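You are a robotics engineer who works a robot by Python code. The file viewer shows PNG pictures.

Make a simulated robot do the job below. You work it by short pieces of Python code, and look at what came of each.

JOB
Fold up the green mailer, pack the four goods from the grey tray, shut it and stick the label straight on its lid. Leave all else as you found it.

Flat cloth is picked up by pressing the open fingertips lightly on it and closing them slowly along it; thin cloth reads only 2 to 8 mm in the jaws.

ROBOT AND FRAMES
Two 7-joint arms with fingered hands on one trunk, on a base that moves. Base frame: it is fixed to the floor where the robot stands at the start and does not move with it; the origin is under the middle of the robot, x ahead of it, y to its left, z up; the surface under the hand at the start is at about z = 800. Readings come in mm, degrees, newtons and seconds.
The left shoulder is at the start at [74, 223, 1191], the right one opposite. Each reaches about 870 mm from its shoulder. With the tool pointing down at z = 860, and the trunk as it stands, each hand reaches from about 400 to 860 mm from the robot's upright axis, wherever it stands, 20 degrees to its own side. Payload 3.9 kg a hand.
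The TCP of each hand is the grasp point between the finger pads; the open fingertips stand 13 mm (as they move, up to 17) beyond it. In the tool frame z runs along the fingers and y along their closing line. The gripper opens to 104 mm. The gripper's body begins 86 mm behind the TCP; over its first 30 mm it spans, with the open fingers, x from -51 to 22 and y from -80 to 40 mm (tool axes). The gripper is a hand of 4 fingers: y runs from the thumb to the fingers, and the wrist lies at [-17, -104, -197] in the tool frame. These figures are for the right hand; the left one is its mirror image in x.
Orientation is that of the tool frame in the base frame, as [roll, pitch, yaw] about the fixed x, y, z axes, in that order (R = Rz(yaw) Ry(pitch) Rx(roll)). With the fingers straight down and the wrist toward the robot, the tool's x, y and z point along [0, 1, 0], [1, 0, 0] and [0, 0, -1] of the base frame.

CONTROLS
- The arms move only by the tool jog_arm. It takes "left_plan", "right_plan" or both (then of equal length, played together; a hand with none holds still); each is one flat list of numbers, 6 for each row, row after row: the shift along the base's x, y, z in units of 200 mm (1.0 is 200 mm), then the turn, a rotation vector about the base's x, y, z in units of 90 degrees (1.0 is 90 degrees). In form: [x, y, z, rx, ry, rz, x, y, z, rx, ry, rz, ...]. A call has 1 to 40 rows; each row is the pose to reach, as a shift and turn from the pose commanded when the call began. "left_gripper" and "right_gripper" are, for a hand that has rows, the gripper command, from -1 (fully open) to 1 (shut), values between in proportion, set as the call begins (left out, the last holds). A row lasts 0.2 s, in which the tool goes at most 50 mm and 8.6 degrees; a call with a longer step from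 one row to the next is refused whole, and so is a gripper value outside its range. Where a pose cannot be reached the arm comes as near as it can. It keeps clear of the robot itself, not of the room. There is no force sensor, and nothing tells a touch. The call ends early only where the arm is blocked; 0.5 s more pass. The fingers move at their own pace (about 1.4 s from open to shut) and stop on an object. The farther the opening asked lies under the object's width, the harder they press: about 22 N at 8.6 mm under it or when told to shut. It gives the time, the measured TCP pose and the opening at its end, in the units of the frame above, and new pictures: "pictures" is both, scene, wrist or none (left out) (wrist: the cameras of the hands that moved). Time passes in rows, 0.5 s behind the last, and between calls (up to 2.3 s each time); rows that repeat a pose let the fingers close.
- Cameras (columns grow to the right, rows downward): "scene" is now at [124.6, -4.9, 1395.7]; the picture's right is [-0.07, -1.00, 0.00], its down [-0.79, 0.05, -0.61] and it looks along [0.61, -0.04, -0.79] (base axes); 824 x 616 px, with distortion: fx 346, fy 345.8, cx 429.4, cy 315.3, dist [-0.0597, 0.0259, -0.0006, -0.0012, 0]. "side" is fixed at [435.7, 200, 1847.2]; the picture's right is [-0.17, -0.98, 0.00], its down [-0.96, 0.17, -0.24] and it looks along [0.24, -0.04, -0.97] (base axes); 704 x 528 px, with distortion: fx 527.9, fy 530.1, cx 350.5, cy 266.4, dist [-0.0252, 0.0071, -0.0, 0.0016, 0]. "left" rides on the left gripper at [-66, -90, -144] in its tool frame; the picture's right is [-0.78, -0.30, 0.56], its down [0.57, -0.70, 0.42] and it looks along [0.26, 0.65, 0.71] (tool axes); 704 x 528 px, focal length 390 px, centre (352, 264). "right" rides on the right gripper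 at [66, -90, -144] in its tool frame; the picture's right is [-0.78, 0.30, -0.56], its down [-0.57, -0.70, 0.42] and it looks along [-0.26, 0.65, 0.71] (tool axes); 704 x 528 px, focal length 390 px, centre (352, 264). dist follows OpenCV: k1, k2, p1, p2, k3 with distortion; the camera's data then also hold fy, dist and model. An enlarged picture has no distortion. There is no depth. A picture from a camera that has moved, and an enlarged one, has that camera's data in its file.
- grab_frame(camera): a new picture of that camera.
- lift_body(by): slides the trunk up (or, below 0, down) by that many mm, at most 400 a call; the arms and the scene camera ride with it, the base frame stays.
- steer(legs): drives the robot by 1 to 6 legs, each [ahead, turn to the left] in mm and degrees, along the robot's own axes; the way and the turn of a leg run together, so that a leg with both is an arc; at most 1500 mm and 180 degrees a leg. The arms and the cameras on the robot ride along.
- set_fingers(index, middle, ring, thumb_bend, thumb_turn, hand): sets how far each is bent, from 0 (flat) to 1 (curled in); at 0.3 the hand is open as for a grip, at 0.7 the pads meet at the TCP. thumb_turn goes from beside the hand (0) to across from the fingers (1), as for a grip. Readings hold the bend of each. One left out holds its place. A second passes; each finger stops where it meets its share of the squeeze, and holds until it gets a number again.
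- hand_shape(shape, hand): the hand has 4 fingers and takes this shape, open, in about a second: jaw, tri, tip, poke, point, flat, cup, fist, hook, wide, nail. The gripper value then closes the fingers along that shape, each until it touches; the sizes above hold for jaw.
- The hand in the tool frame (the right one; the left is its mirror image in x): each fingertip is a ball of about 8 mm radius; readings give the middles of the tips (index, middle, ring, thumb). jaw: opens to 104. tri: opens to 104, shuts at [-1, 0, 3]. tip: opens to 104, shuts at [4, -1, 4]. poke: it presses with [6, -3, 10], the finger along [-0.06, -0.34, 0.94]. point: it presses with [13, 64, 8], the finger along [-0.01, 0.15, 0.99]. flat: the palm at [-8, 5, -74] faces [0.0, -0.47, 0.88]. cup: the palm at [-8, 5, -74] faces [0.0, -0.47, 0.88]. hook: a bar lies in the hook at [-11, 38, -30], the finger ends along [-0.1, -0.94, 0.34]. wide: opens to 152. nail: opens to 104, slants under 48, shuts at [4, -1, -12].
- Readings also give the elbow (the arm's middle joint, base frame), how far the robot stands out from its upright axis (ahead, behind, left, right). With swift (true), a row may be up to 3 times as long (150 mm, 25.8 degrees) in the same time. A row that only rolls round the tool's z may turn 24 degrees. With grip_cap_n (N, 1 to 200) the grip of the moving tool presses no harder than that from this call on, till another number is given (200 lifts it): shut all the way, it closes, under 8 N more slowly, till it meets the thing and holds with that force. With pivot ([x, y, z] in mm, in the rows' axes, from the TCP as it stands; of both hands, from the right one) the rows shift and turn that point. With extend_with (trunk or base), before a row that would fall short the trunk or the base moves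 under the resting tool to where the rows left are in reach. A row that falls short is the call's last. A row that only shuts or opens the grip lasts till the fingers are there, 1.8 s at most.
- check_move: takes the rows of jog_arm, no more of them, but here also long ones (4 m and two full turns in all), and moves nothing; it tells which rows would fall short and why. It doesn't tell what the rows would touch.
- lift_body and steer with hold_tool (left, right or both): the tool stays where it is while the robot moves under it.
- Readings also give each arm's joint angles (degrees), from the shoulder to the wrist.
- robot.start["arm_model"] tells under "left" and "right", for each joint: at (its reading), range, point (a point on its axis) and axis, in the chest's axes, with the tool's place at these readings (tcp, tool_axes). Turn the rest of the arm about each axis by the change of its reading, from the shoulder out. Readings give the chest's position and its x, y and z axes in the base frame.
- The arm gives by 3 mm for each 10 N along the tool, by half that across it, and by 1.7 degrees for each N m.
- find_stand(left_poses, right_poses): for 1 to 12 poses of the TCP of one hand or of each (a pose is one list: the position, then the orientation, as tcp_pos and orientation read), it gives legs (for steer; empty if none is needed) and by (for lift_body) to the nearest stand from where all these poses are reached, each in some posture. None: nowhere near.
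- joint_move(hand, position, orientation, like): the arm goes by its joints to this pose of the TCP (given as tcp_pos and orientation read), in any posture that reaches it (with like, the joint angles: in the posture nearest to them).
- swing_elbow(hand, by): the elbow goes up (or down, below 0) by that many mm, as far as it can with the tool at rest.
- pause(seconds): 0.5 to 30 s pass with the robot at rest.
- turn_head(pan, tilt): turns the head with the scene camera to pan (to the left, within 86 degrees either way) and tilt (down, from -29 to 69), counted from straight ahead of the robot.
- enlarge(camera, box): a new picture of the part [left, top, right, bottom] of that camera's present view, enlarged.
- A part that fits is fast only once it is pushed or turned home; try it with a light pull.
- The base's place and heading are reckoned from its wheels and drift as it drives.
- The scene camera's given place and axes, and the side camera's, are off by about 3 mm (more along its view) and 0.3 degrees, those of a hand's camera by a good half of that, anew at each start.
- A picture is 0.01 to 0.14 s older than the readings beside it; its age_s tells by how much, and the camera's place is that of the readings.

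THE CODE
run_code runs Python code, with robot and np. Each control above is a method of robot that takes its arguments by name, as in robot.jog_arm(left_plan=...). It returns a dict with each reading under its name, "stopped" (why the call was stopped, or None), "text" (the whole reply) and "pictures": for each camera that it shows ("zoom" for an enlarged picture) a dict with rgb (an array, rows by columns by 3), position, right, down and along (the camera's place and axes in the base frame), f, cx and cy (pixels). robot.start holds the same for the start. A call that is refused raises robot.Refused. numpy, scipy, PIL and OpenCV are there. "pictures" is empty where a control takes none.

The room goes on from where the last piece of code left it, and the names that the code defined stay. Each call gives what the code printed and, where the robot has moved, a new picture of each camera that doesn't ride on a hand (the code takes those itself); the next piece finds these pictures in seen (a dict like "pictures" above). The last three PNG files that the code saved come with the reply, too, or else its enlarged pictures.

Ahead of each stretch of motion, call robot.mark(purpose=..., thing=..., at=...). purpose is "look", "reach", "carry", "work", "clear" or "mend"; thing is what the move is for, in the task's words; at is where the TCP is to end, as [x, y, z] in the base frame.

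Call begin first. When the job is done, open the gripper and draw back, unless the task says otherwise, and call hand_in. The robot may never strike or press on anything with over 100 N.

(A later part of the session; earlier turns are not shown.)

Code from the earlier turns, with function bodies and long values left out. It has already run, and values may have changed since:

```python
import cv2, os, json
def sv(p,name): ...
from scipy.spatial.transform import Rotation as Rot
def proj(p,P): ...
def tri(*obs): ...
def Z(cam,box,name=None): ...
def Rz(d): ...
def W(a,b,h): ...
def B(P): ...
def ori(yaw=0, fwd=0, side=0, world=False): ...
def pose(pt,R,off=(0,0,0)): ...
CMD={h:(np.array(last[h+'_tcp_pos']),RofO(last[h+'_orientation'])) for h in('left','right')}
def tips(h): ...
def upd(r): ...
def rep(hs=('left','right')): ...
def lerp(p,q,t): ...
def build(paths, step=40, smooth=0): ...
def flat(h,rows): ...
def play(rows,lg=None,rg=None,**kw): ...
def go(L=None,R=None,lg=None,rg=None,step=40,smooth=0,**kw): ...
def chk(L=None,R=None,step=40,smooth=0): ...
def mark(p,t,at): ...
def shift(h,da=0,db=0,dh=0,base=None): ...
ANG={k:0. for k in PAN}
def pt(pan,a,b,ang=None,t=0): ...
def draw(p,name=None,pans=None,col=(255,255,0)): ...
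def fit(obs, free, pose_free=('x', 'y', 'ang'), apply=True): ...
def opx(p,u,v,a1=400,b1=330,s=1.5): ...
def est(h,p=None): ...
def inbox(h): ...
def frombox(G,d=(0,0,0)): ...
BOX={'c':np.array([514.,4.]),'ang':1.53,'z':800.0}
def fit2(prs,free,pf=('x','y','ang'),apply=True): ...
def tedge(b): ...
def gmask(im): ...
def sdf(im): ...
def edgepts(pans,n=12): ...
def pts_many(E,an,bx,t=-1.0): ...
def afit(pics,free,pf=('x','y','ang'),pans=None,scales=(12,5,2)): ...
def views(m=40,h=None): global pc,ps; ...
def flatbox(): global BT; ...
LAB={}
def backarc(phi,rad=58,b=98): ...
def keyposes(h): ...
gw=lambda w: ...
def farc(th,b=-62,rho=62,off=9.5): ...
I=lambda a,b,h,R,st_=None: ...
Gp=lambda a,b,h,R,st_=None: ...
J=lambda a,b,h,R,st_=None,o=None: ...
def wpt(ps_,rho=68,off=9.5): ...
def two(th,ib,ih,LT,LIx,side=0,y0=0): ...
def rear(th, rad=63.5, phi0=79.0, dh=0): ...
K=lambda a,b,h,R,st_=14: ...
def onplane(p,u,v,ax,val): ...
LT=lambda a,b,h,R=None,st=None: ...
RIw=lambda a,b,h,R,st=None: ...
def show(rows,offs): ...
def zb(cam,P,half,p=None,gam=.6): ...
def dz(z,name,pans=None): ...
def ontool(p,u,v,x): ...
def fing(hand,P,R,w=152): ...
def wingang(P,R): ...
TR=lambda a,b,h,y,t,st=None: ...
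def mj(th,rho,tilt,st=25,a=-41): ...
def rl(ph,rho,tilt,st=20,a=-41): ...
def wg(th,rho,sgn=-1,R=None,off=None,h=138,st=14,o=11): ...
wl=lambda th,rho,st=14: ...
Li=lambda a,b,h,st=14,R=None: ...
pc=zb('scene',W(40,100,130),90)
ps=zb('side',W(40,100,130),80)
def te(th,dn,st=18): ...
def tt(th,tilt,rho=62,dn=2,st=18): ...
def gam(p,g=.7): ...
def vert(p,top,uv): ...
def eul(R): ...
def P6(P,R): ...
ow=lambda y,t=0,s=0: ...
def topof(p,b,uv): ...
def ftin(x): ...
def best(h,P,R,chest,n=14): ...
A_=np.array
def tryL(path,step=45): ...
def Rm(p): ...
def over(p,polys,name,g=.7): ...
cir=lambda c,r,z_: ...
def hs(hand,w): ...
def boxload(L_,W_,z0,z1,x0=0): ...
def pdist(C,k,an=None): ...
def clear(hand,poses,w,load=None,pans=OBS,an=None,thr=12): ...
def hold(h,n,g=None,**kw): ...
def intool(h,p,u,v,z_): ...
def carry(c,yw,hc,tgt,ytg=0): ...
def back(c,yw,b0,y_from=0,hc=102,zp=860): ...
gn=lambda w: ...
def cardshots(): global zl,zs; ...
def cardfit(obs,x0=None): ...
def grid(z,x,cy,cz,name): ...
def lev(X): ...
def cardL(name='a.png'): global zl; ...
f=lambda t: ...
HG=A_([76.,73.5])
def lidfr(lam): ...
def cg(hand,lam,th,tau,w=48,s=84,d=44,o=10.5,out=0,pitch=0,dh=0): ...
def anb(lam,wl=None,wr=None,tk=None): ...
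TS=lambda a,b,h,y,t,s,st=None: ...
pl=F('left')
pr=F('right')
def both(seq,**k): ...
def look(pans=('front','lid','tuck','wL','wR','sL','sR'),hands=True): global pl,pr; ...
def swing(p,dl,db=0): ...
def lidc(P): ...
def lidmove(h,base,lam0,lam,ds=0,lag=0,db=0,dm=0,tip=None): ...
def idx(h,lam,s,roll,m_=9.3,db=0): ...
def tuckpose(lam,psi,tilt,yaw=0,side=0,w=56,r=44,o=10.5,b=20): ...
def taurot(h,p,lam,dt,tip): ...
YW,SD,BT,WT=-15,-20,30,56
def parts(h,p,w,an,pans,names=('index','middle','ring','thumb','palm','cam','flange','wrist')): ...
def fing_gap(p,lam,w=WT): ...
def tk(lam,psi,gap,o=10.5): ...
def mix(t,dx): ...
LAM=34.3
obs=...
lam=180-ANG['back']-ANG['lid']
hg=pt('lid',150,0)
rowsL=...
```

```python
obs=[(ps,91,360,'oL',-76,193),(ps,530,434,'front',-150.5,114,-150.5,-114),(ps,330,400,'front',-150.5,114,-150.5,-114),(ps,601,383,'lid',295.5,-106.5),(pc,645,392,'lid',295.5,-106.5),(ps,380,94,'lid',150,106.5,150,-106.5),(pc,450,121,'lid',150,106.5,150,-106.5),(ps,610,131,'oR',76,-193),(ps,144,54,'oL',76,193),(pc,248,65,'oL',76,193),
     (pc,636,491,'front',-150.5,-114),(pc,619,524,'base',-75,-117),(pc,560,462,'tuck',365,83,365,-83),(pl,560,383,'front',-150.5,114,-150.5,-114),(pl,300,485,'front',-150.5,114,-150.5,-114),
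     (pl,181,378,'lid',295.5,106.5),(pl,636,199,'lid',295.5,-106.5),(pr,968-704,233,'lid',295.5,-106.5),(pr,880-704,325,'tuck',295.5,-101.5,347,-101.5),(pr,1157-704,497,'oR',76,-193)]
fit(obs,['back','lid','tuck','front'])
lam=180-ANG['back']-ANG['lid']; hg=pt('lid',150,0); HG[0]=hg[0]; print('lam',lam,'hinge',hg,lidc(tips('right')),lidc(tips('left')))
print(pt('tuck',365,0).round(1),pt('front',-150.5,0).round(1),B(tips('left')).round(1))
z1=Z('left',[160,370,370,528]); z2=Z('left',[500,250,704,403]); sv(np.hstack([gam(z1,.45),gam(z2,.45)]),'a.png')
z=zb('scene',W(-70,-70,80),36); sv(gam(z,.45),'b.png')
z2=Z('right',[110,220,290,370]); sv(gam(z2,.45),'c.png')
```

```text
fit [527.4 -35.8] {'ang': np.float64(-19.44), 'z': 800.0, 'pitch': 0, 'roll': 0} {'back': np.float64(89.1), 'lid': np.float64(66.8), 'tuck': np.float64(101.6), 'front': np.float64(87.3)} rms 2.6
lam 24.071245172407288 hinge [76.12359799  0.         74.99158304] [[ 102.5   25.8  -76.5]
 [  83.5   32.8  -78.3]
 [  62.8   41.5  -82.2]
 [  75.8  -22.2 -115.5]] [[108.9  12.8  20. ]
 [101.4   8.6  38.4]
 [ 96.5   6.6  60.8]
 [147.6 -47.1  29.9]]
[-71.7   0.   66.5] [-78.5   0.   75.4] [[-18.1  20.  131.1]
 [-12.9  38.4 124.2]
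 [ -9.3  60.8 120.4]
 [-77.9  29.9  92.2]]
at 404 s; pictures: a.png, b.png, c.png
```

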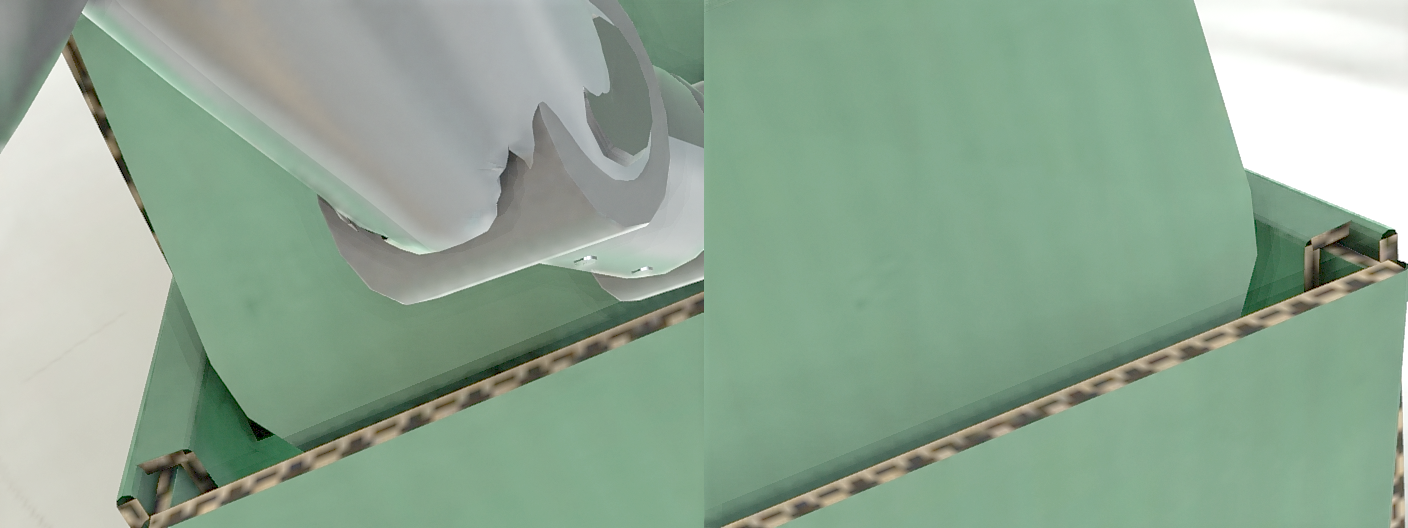

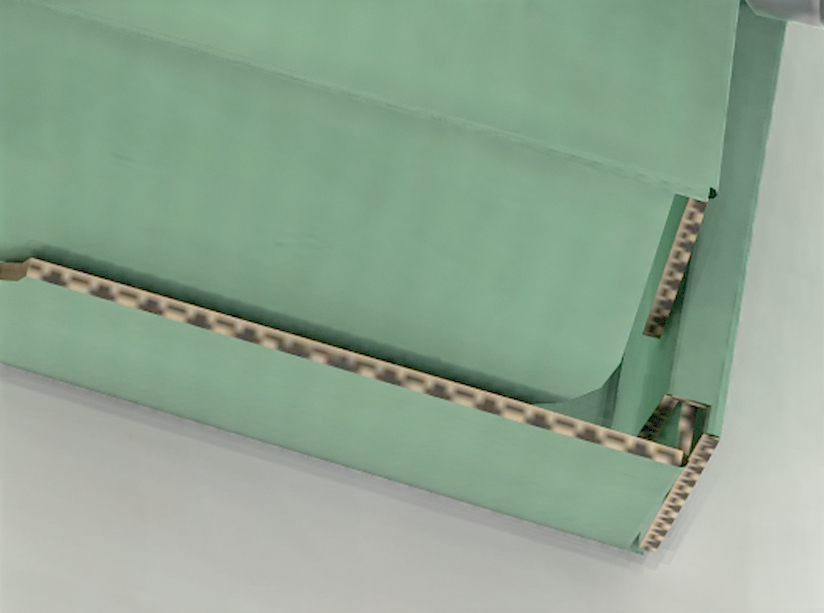

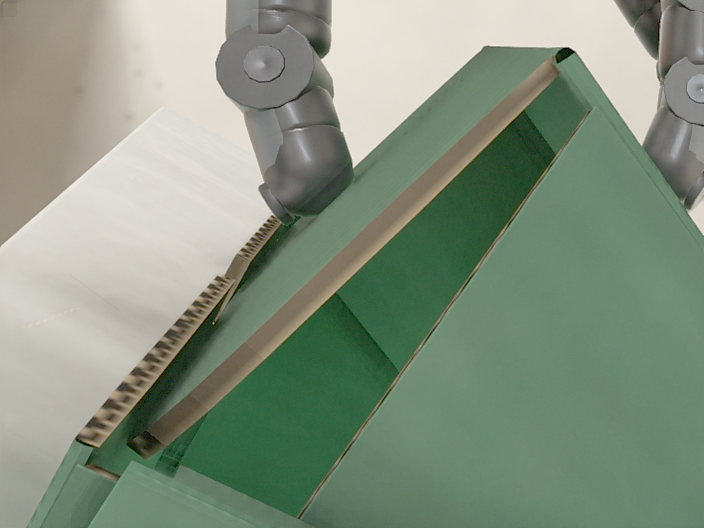

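```python
HG[:]=(75.5,75)
def fp(lam,s,tilt,side,gap=0,b=30):
    u,m=lidfr(lam); p=pose(W(*(A_([HG[0],b,HG[1]])+s*u+9*m)),ori(YW,tilt,side),(11,36,4))
    g=fing_gap(p,lam)[0].min(); return (p[0]+Rz(BOX['ang'])@m*(gap-g),p[1])
print(fing_gap(CMD['left'],24.1),B(CMD['left'][0]+CMD['left'][1]@A_([11,36,4])))
st=[(23.5,100,27,-19),(21,101,20,-17),(17,102,14,-15),(12,103,10,-13),(7,104,8,-12),(3,104,8,-11),(0,104,8,-11)]
rowsL=[fp(l_,s_,t_,sd_,-1,b=b_) for (l_,s_,t_,sd_),b_ in zip(st,(36,35,34,33,32,32,32))]
for (l_,*_),p in zip(st,rowsL):
    d=parts('left',p,WT,anb(l_,90,90,96),['tuck','front']); print(l_,B(p[0]+p[1]@A_([0,-36,3])).round(0),fing_gap(p,l_),{k:round(v) for k,v in d.items() if v<10})
tryL(rowsL)
```

```text
(array([ 6.1,  1.3, -1.3]), array([105.,  98.,  93.])) [ -9.33960279  36.69934226 124.20272925]
23.5 [-80.  33.  97.] (array([ 5. ,  0.7, -1. ]), array([108., 100.,  95.])) {'thumb-tuck': 1}
21 [-86.  36. 100.] (array([ 3.9, -0.1, -1. ]), array([108., 101.,  96.])) {'thumb-tuck': 8}
17 [-91.  38. 100.] (array([ 3. , -0.7, -1. ]), array([109., 102.,  97.])) {}
12 [-96.  39.  95.] (array([ 2.6, -1. , -0.9]), array([109., 103.,  98.])) {}
7 [-99.  38.  89.] (array([ 2.8, -1. , -0.9]), array([110., 104.,  99.])) {}
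3 [-100.   38.   82.] (array([ 2.8, -1. , -0.9]), array([110., 104.,  99.])) {}
0 [-101.   38.   76.] (array([ 3.2, -0.9, -1. ]), array([109., 104.,  99.])) {}
7 every row is in reach
at 404 s; pictures: scene, side
```

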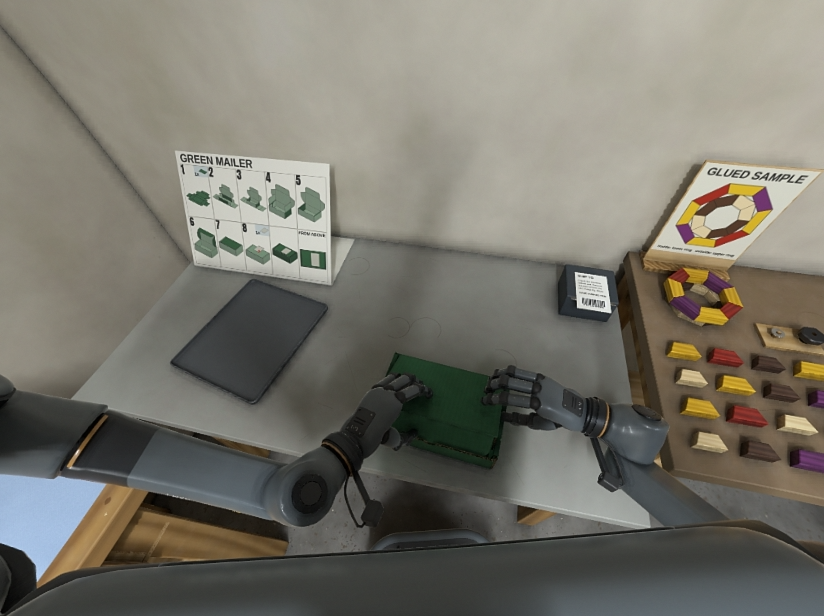

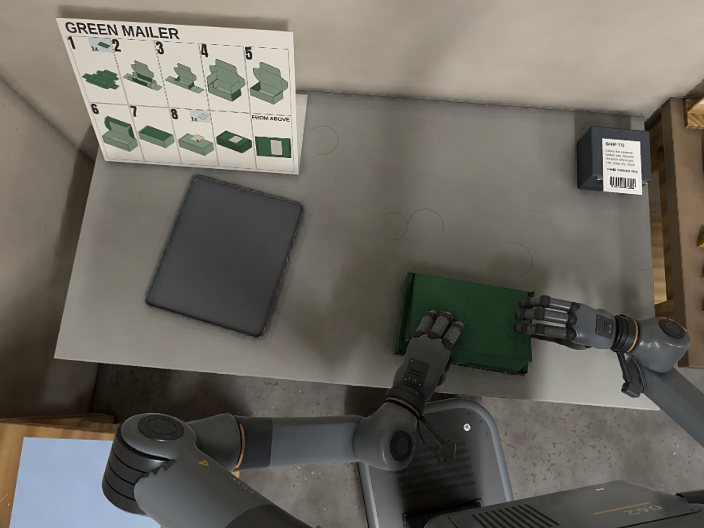

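```python
rowsR=[shift('right',*d) for d in ((0,0,0),(0,0,0),(0,0,0),(0,-3,7),(1,-16,14),(4,-32,19),(7,-42,22))]
mark('work','mailer lid',rowsL[-1][0])
r=play({'left':rowsL,'right':rowsR}); rep()
ANG.update(anb(0,90,90,90)); look(('front','lid','sL','sR'))
```

```text
t 406.1 stopped None
left tcp [474.5  16.1 885.6] box [-67.2  31.3  85.6] meas-cmd(box) [-0.8  0.6  1.4] rot [-0.1 -0.4  0.5] w 55.7 [0.49, 0.49, 0.5, 0.49, 1.0]
   tips box [[-35.6, 13.3, 88.2], [-30.6, 33.2, 85.0], [-25.6, 54.9, 85.0], [-102.3, 38.8, 77.0]] q [68.7, 59.0, -126.7, 131.8, -27.6, -47.5, 122.4]
right tcp [ 487.7 -172.6  930.8] box [   8.1 -142.2  130.8] meas-cmd(box) [ 0.8  1.1 -1. ] rot [ 0.3 -0.2 -0.2] w 55.4 [0.49, 0.49, 0.49, 0.49, 1.0]
   tips box [[0.5, -118.5, 158.4], [20.8, -120.1, 157.0], [43.2, -124.0, 156.4], [5.0, -159.9, 99.8]] q [-28.5, 50.3, -19.0, 103.6, -27.9, 57.9, 54.9]
at 406 s; pictures: scene, side, a.png, b.png, c.png
```

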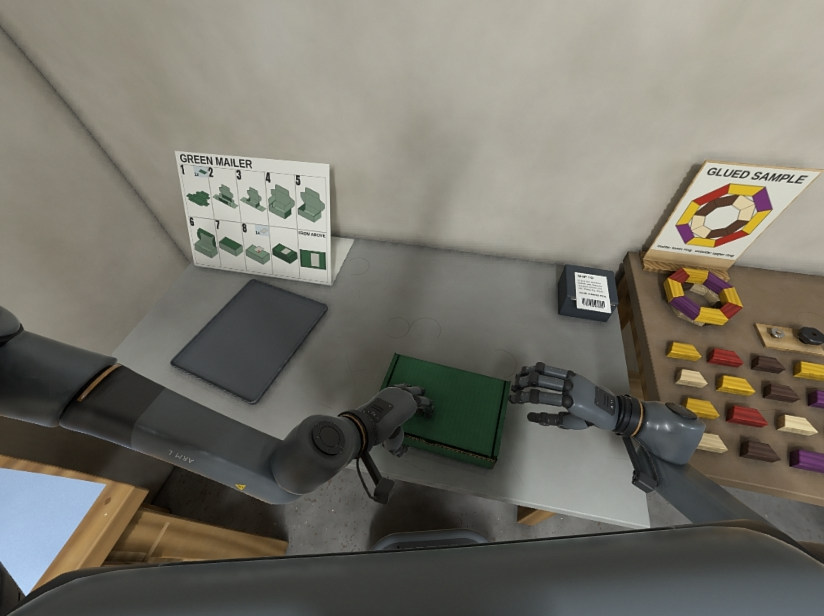

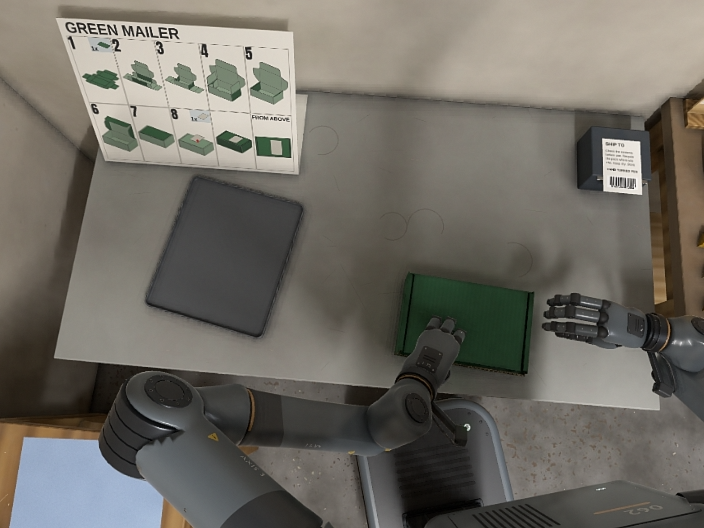

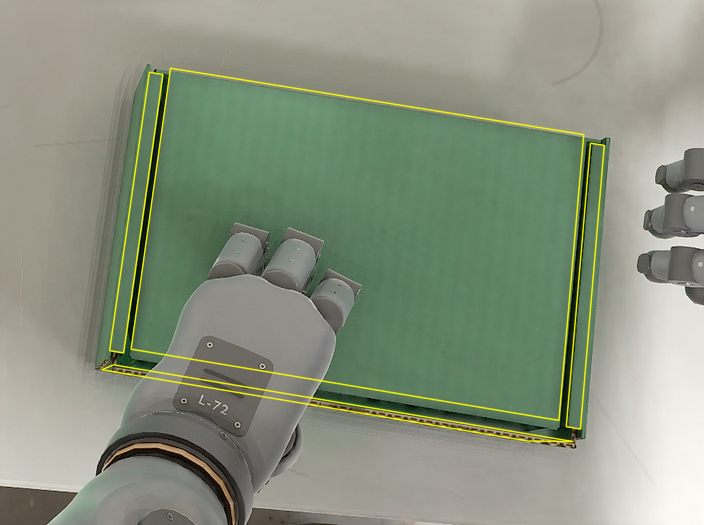

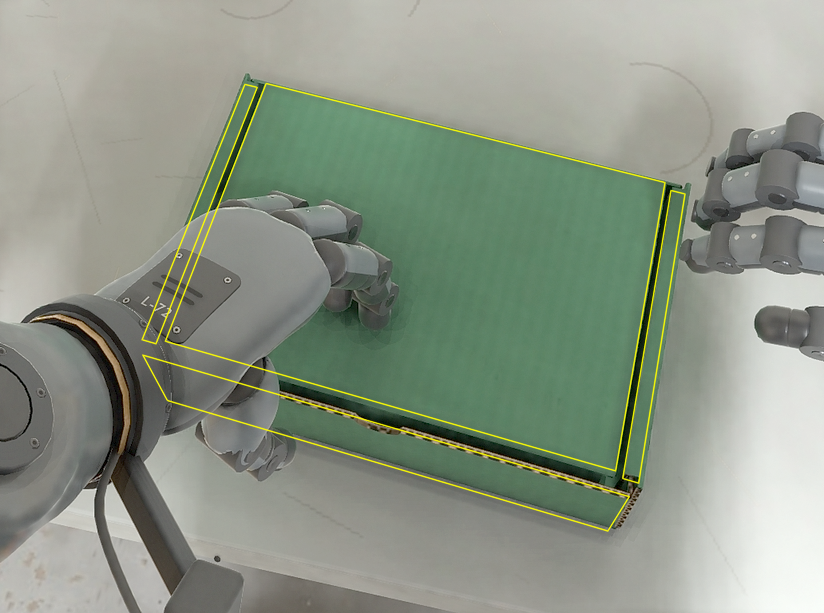

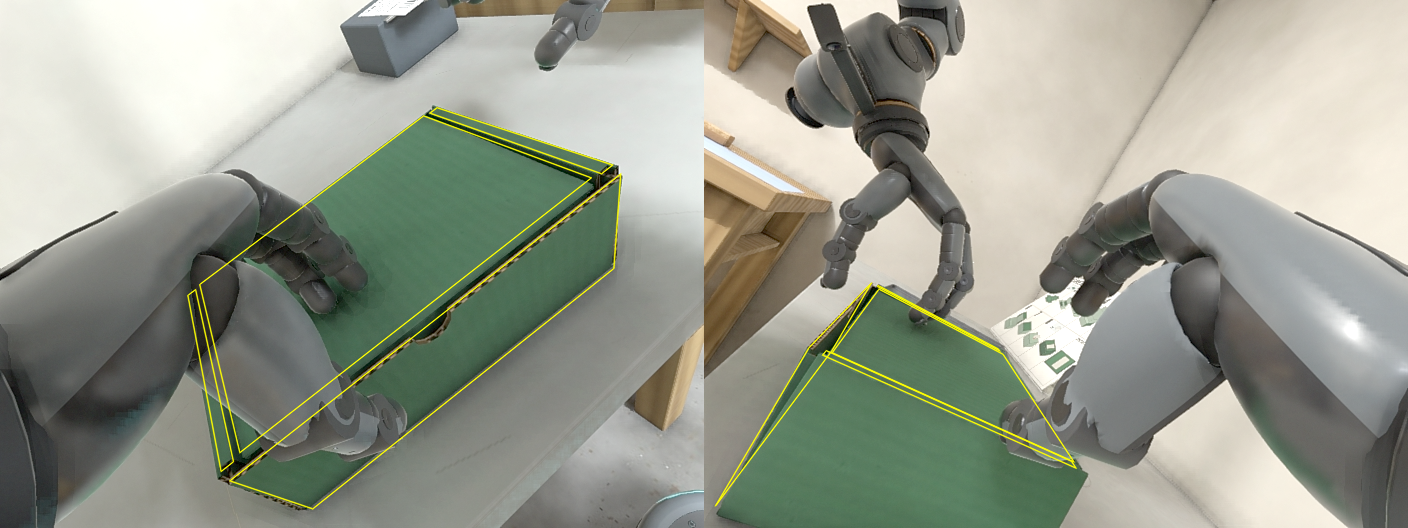

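```python
p0=CMD['left']
r=play({'left':[shift('left',0,0,-2.5),shift('left',0,0,-4.5),shift('left',0,0,-4.5)]}); rep(('left',))
z2=Z('right',[90,260,400,500]); z3=zb('left',W(-70,-100,76),80)
mark('clear','mailer lid',shift('left',0,12,34)[0])
r=play({'left':[shift('left',0,0,4),shift('left',0,2,13),shift('left',0,7,25),shift('left',0,14,34)]}); rep(('left',))
look(('front','lid','sL','sR'))
```

```text
t 406.9 stopped None
left tcp [474.3  16.3 885.1] box [-67.4  31.5  85.1] meas-cmd(box) [-1.1  0.7  5.4] rot [-0.  -0.9  0.7] w 55.7 [0.49, 0.49, 0.49, 0.49, 1.0]
   tips box [[-35.8, 13.5, 87.9], [-29.7, 33.8, 84.9], [-25.5, 55.5, 84.4], [-102.5, 38.8, 76.3]] q [68.1, 58.8, -126.7, 131.6, -28.3, -48.3, 122.4]
t 408.2 stopped None
left tcp [477.   30.6 913.8] box [-69.6  45.9 113.8] meas-cmd(box) [-3.3  1.1  0.1] rot [-0.2  0.1  0.7] w 55.7 [0.49, 0.49, 0.49, 0.49, 1.0]
   tips box [[-38.0, 27.9, 116.2], [-31.9, 48.2, 113.0], [-26.4, 69.7, 112.4], [-104.9, 53.1, 105.5]] q [73.0, 65.3, -128.3, 137.3, -26.1, -45.1, 120.9]
at 408 s; pictures: scene, side, a.png, b.png, c.png
```

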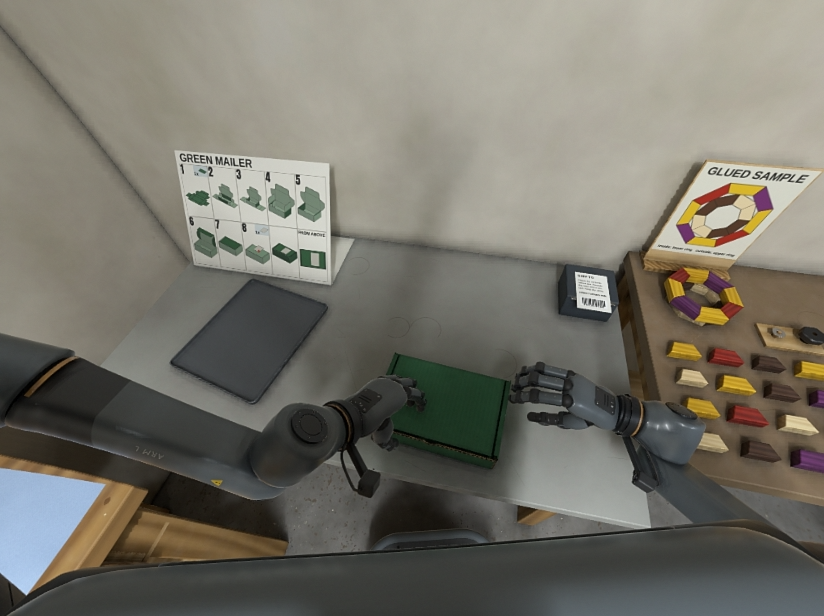

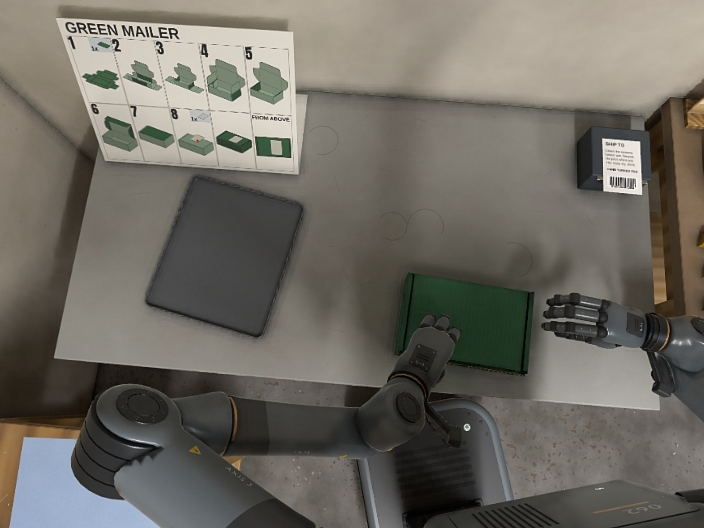

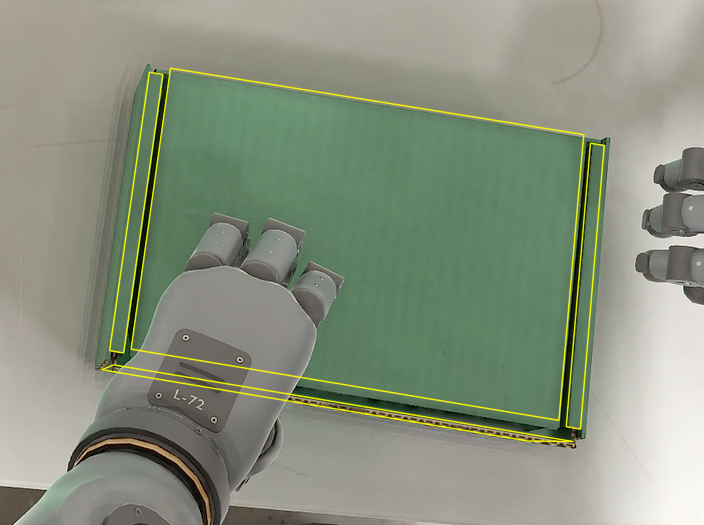

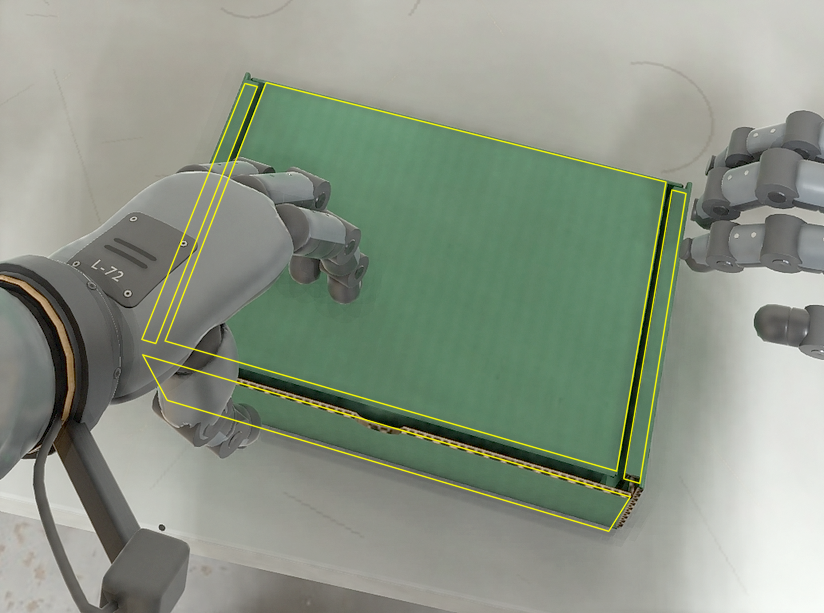

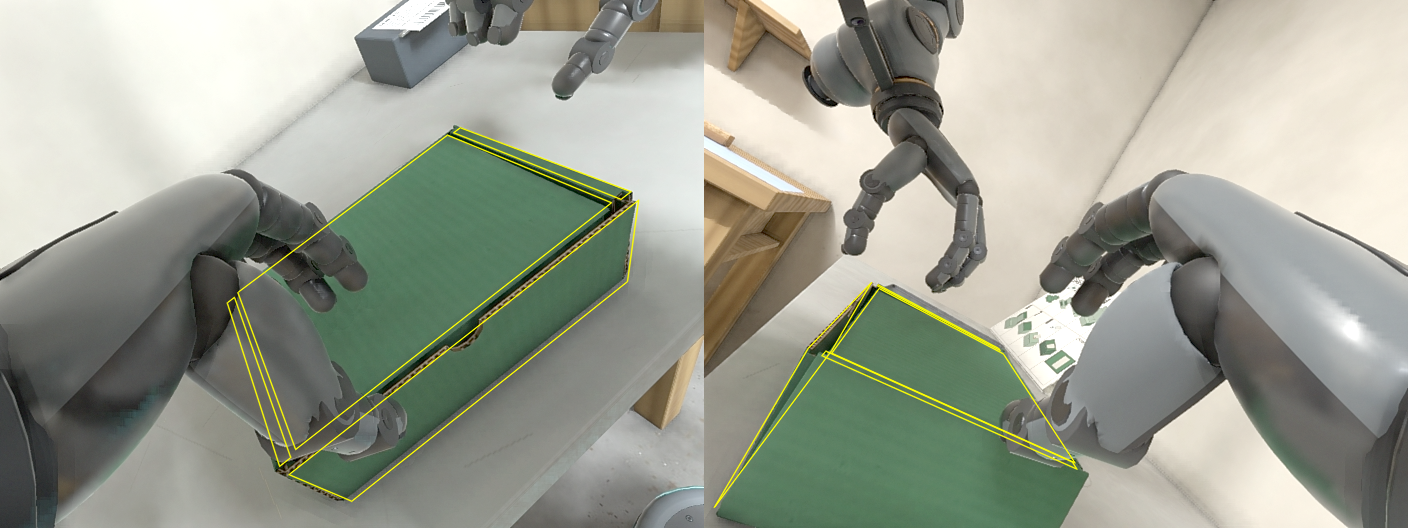

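```python
zc1=Z('side',[165,100,305,170]); sv(gam(zc1,.8),'a.png')
zc2=Z('scene',[240,222,335,285]); sv(gam(zc2,.8),'b.png')
zd1=Z('side',[570,118,660,202]); sv(gam(zd1,.6),'c.png')
print(LAB)
```

```text
{'TL': array([ 846.9, -392.2,  874.2]), 'TR': array([ 827.2, -466.5,  873.8]), 'BL': array([ 736.6, -362.2,  872.7]), 'BR': array([ 717.1, -436.3,  872.4]), 'dTL': array([ 878.1, -379.4,  871.6]), 'dTR': array([ 847.1, -493.1,  872.2]), 'dBL': array([ 774. , -350.2,  871.8]), 'barL': array([ 763.8, -357.9,  869.9]), 'barR': array([ 738.2, -455.1,  870.3]), 'foot': array([ 774.7, -351. ,  800. ])}
at 408 s; pictures: a.png, b.png, c.png
```

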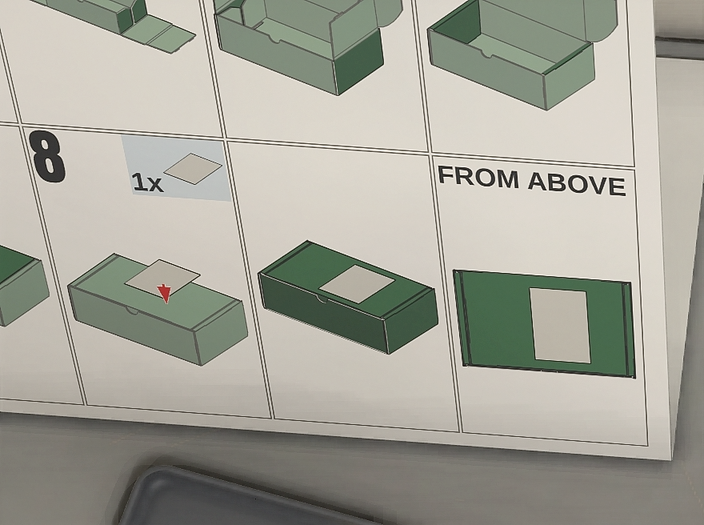

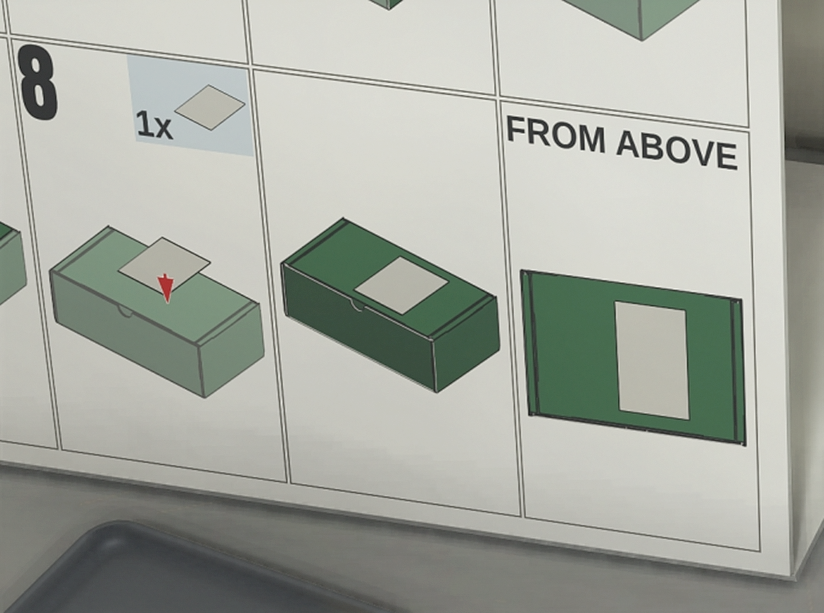

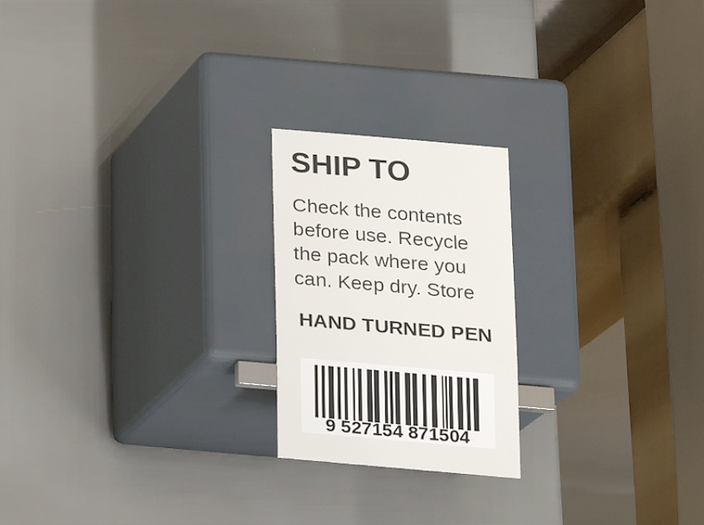

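```python
for nm,bx,lb in (('scene',[(521,270),(742,299),(746,445),(529,414)],[(615,301),(686,310),(690,420),(619,410)]),('side',[(453,269),(631,282),(635,378),(463,365)],[(529,288),(586,292),(591,364),(536,360)])):
    Hm=cv2.getPerspectiveTransform(np.float32(bx),np.float32([(77,118.5),(77,-118.5),(-77,-118.5),(-77,118.5)]))
    q=cv2.perspectiveTransform(np.float32([lb]),Hm)[0]; print(nm,q.round(1).tolist(),q.mean(0).round(1))
zs1=Z('scene',[550,258,630,326]); sv(gam(zs1,.6),'a.png')
zl1=zb('left',A_([770,-415,860]),75); dz(zl1,'b.png')
```

```text
scene [[57.400001525878906, 17.5], [57.79999923706055, -58.599998474121094], [-58.599998474121094, -58.79999923706055], [-58.70000076293945, 18.399999618530273]] [ -0.5 -20.4]
side [[55.900001525878906, 18.399999618530273], [56.20000076293945, -57.79999923706055], [-59.29999923706055, -58.900001525878906], [-59.5, 16.5]] [ -1.7 -20.4]
at 408 s; pictures: a.png, b.png
```

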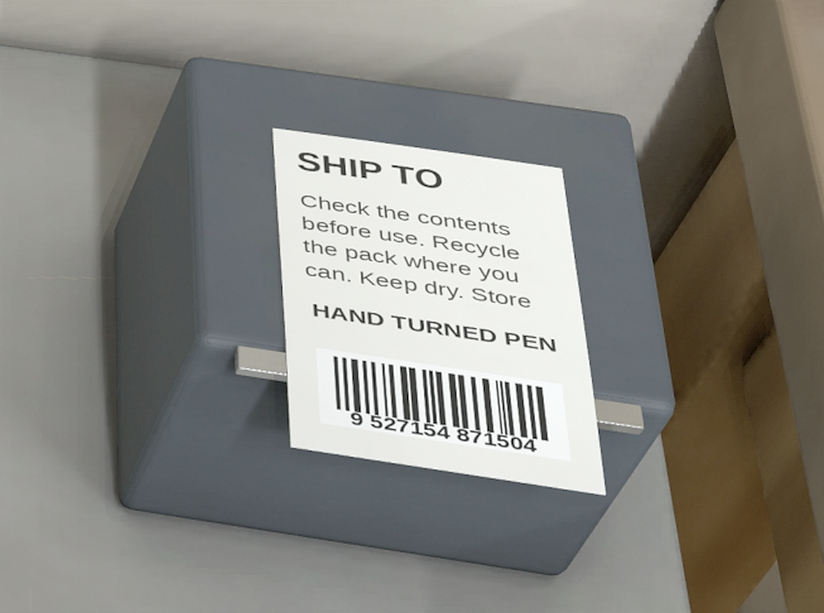

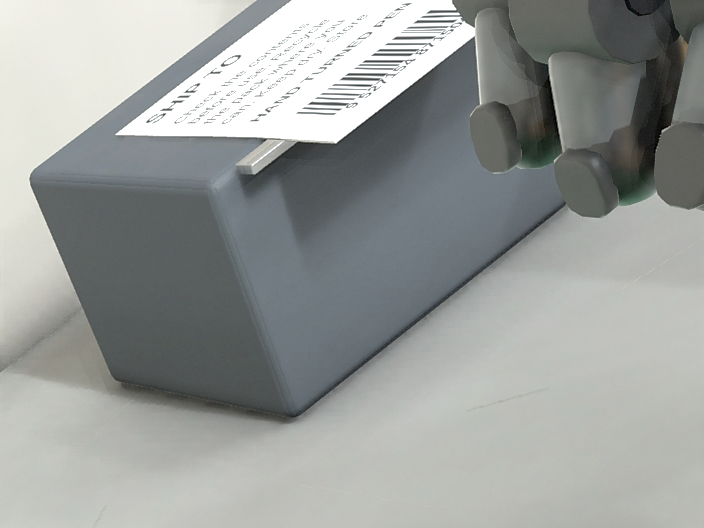

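```python
O={'TL':((zd1,272,128),(zs1,272,128),(zl1,116,134)),'TR':((zd1,508,148),(zs1,562,168)),'BL':((zd1,278,458),(zs1,291,447),(zl1,335,143)),'BR':((zd1,521,478),(zs1,606,495)),'barL':((zd1,237,383),(zs1,238,369),(zl1,251,167)),'barR':((zd1,555,407),(zs1,643,428))}
LB={}
for k,v in O.items():
    X=tri(*v); LB[k]=X[0]; print(k,X)
d=(LB['TL']+LB['TR']-LB['BL']-LB['BR'])/2; e=(LB['TL']+LB['BL']-LB['TR']-LB['BR'])/2
yl_=(np.degrees(np.arctan2(d[1],d[0]))+np.degrees(np.arctan2(e[1],e[0]))-90)/2; print(np.linalg.norm(d),np.linalg.norm(e),yl_)
ux=A_([np.cos(np.radians(yl_)),np.sin(np.radians(yl_)),0]); uy=A_([-ux[1],ux[0],0]); NE=(LB['BL']+LB['BR'])/2
print('overhang',(LB['barL']-NE)@ux,(LB['barR']-NE)@ux,'NE',NE)
G=NE+ux*14; Rg=ow(yl_,60)
pick=[(G-ux*120+[0,0,25],ow(yl_+12,52,20)),(G-ux*45,Rg),(G,Rg)]
place=[(G-ux*20+[0,0,60],Rg),TR(-40,-150,160,2,60),TR(-42,-20,135,0,62),TR(-42,-20,98,0,74)]
chk(R=pick); chk(R=pick+place)
P_=[list(p[0].round(0))+list(Rot.from_matrix(p[1]).as_euler('xyz',degrees=True).round(1)) for p in (pick[-1],place[-2],place[-1])]
print(robot.find_stand(right_poses=[[float(x) for x in p] for p in P_])['text'][:400])
```

```text
TL (array([ 842. , -391.5,  875.6]), [1.0, 0.5, 1.5])
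TR (array([ 820.6, -464.7,  876.9]), [0.1, 0.1])
BL (array([ 732. , -361.1,  874.3]), [1.5, 0.7, 2.0])
BR (array([ 710. , -433.7,  876.9]), [0.2, 0.2])
barL (array([ 758.7, -355.9,  874. ]), [1.1, 0.7, 1.7])
barR (array([ 731.8, -452.8,  875.1]), [0.4, 0.4])
114.49455227214958 76.0861518280429 -16.065081764068903
overhang 24.743482663341027 25.709028479040402 NE [ 721.  -397.4  875.6]
16 rows: every row is in reach
right fingertips at the last pose, as now bent (base frame): [[758.0, -397.0, 904.0], [751.0, -417.0, 905.0], [742.0, -437.0, 906.0], [720.0, -396.0, 843.0]]
34 rows: every row is in reach
right fingertips at the last pose, as now bent (base frame): [[497.0, -35.0, 931.0], [489.0, -54.0, 931.0], [479.0, -74.0, 932.0], [475.0, -38.0, 863.0]]
legs: []
by: 0.0
at 408 s; pictures: scene, side
```

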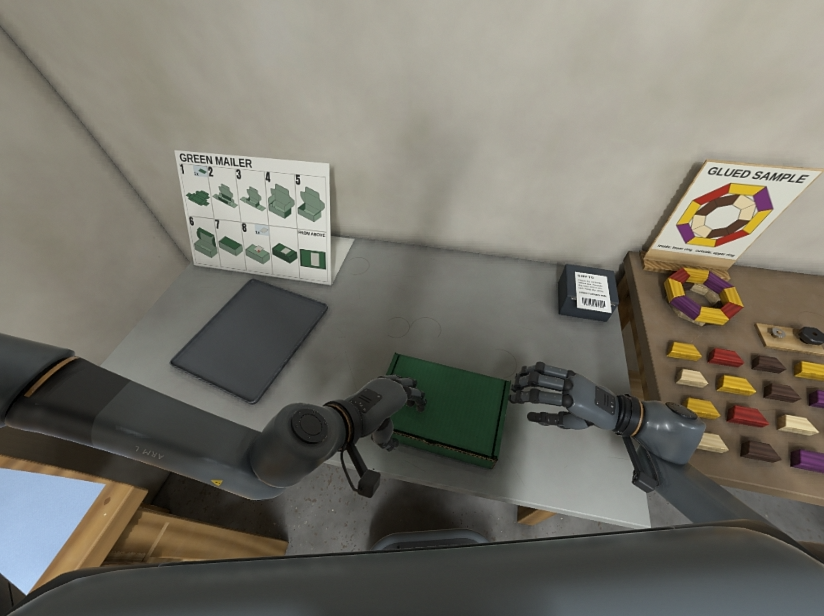

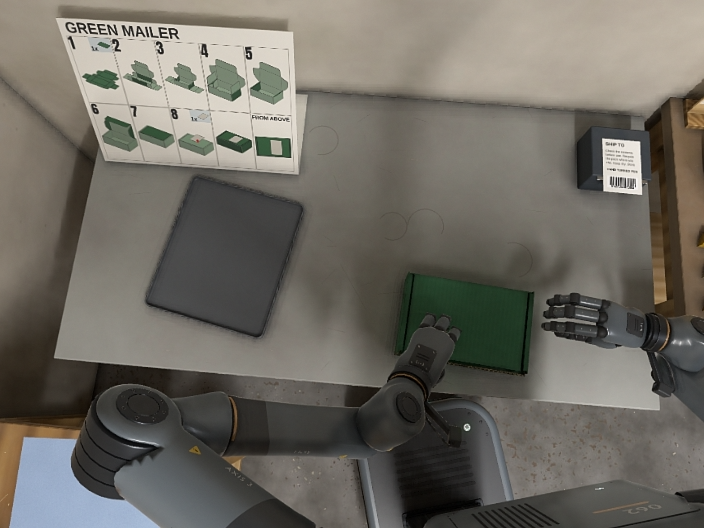

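```python
WR=A_([-17,-104,-197.])
def viaw(p0,p1,n,off=WR,lift=0):
    w0=p0[0]+p0[1]@off; w1=p1[0]+p1[1]@off; out=[]
    for k in range(1,n+1):
        t=k/n; t=t*t*(3-2*t)*.35+t*.65; R_=lerp(p0,p1,t)[1]; out.append(pose(w0+(w1-w0)*t+[0,0,lift*np.sin(np.pi*t)],R_,off))
    return out
PG=(G-ux*48+[0,0,0],Rg)
rowsR=viaw(CMD['right'],PG,14,lift=14)
rowsR=build({'right':rowsR},48)['right']; print(len(rowsR))
for p in rowsR: print(p[0].round(0),(p[0]+p[1]@WR).round(0),end=' | ')
print(); clear('right',rowsR,45,pans=['lid','oR','back','sR'],thr=25)
LST=TR(40,135,135,-80,12)
rowsL=build({'left':[TS(-45,85,128,-32,12,-18),TS(10,125,136,-62,13,-10),LST]},40,1)['left']; print(len(rowsL))
n=max(len(rowsL),len(rowsR)); rowsL+=[rowsL[-1]]*(n-len(rowsL)); rowsR+=[rowsR[-1]]*(n-len(rowsR))
print(robot.check_move(left_plan=flat('left',rowsL),right_plan=flat('right',rowsR))['text'][:300])
tryL([TS(-45,85,128,-32,12,-18),TS(10,125,136,-62,13,-10),LST,TR(40,-15,120,-85,5),TR(40,-20,88,-90,0)])
```

```text
14
[ 505. -177.  930.] [ 424. -383.  958.] | [ 526. -182.  929.] [ 427. -380.  956.] | [ 549. -190.  927.] [ 430. -378.  954.] | [ 573. -201.  925.] [ 434. -374.  951.] | [ 596. -215.  922.] [ 438. -371.  947.] | [ 618. -232.  919.] [ 442. -368.  942.] | [ 637. -251.  915.] [ 446. -364.  936.] | [ 654. -272.  910.] [ 450. -360.  929.] | [ 667. -294.  904.] [ 454. -357.  922.] | [ 677. -316.  898.] [ 457. -354.  913.] | [ 684. -337.  892.] [ 461. -350.  905.] | [ 687. -356.  886.] [ 464. -347.  897.] | [ 689. -374.  880.] [ 467. -345.  890.] | [ 688. -388.  876.] [ 470. -343.  884.] | 
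10
every row is in reach
left fingertips at the last pose, as now bent (base frame): [[594.0, 47.0, 938.0], [614.0, 43.0, 938.0], [636.0, 40.0, 942.0], [614.0, 115.0, 924.0]]
right fingertips at the last pose, as now bent (base frame): [[711.0, -383.0, 904.0], [705.0, -403.0, 905.0], [696.0, -424.0, 90
15 every row is in reach
at 408 s; pictures: scene, side
```

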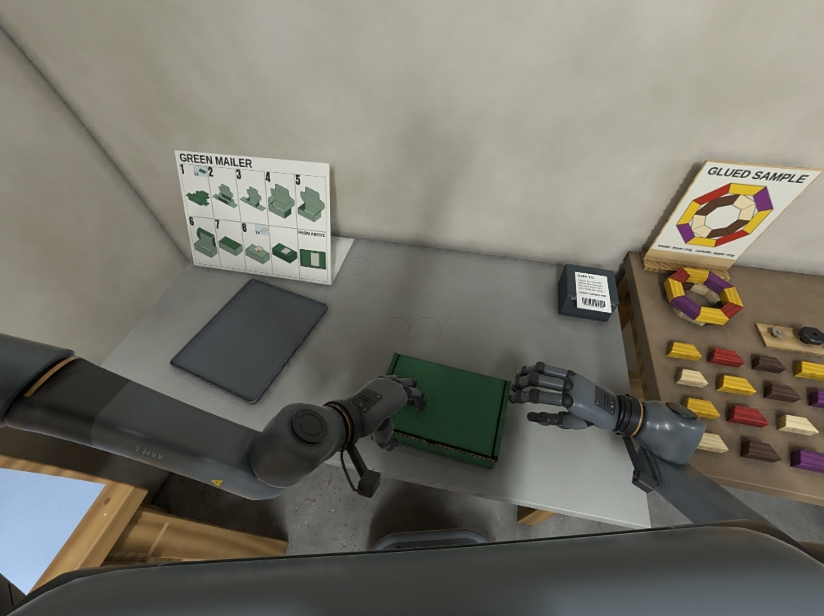

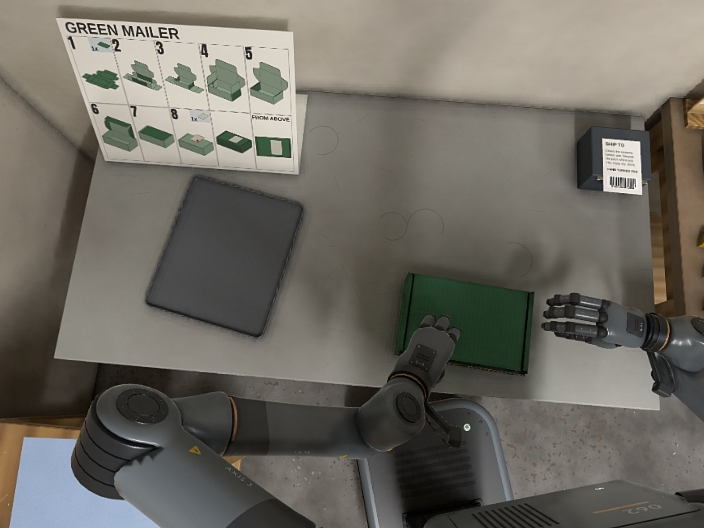

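```python
mark('reach','label',G)
r=upd(robot.hand_shape(shape='tri',hand='right'))
r=play({'left':rowsL,'right':rowsR},rg=gn(44),lg=gn(40),pictures='wrist'); rep(); print(r['right_fingertips'],r['right_elbow'])
pr=r['pictures']['right']; sv(gam(pr,.6),'a.png')
zs1=Z('scene',[535,262,635,345]); sv(gam(zs1,.6),'b.png')
```

```text
t 412.6 stopped None
left tcp [609.3  77.7 937.1] box [ 39.5 134.3 137.1] meas-cmd(box) [-0.5 -0.7  2.1] rot [0.  0.2 0.6] w 39.9 [0.55, 0.55, 0.55, 0.54, 1.0]
   tips box [[36.4, 104.9, 139.2], [55.1, 109.1, 139.2], [76.1, 113.2, 142.5], [34.6, 161.7, 127.4]] q [51.1, 63.0, -76.1, 92.2, -47.6, 49.2, 90.1]
right tcp [ 688.9 -388.4  875.1] box [ 269.6 -278.7   75.1] meas-cmd(box) [ 0.7 -0.2 -0.5] rot [-0.2 -0.4 -0. ] w 44.4 [0.53, 0.53, 0.95, 0.52, 1.0]
   tips box [[287.3, -268.9, 98.3], [287.8, -288.6, 99.7], [220.9, -312.3, 96.6], [256.5, -279.7, 46.5]] q [-12.6, -8.9, 14.5, 88.8, -11.3, 22.4, 5.9]
[[8.8, 29.2, 4.3], [-10.9, 30.0, 3.1], [-30.7, -6.3, -54.6], [-0.1, -31.4, 2.7]] [179.7, -185.1, 992.9]
at 413 s; pictures: scene, side, a.png, b.png
```

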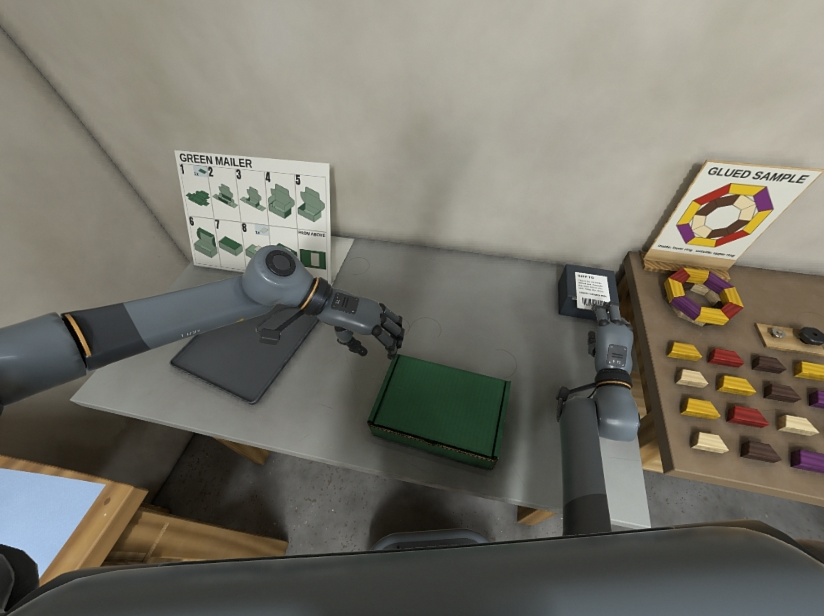

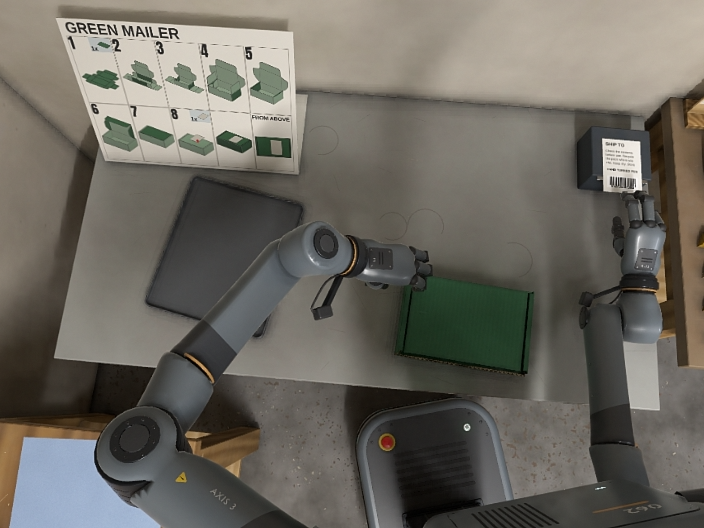

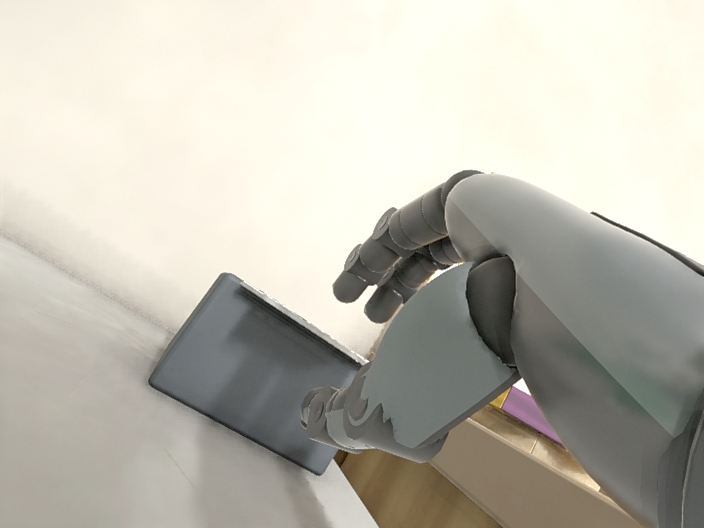

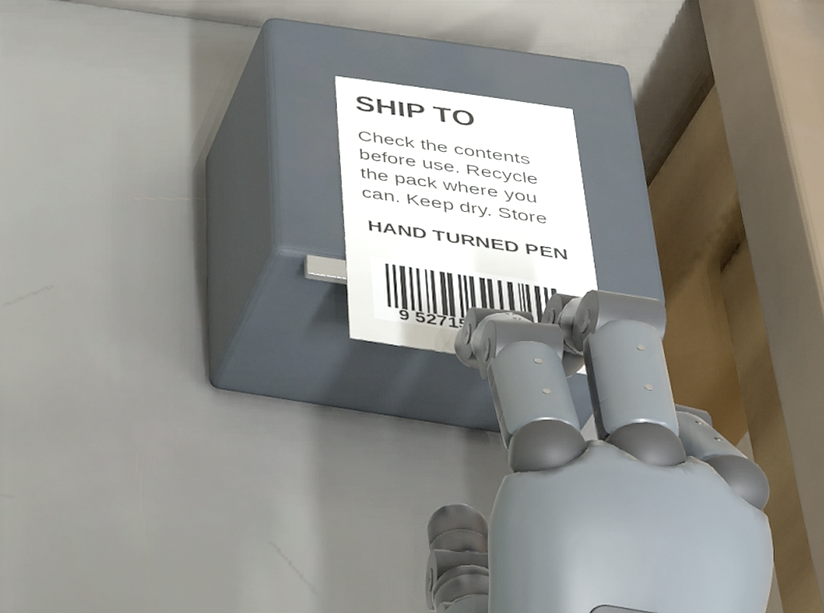

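```python
z2=Z('right',[215,260,385,388]); im=gam(z2,.8).copy()
for k in ('BL','BR','TL','TR','barL'):
    uv=proj(z2,[LB[k]])[0]; print(k,uv.round(0)); cv2.circle(im,(int(uv[0]),int(uv[1])),3,(255,0,0),-1)
sv(im,'a.png'); print(z2['position'])
```

```text
BL [215. 140.]
BR [689. 432.]
TL [137. 100.]
TR [457. 304.]
barL [115.  83.]
[ 543.9 -278.3  868.6]
at 413 s; pictures: a.png
```

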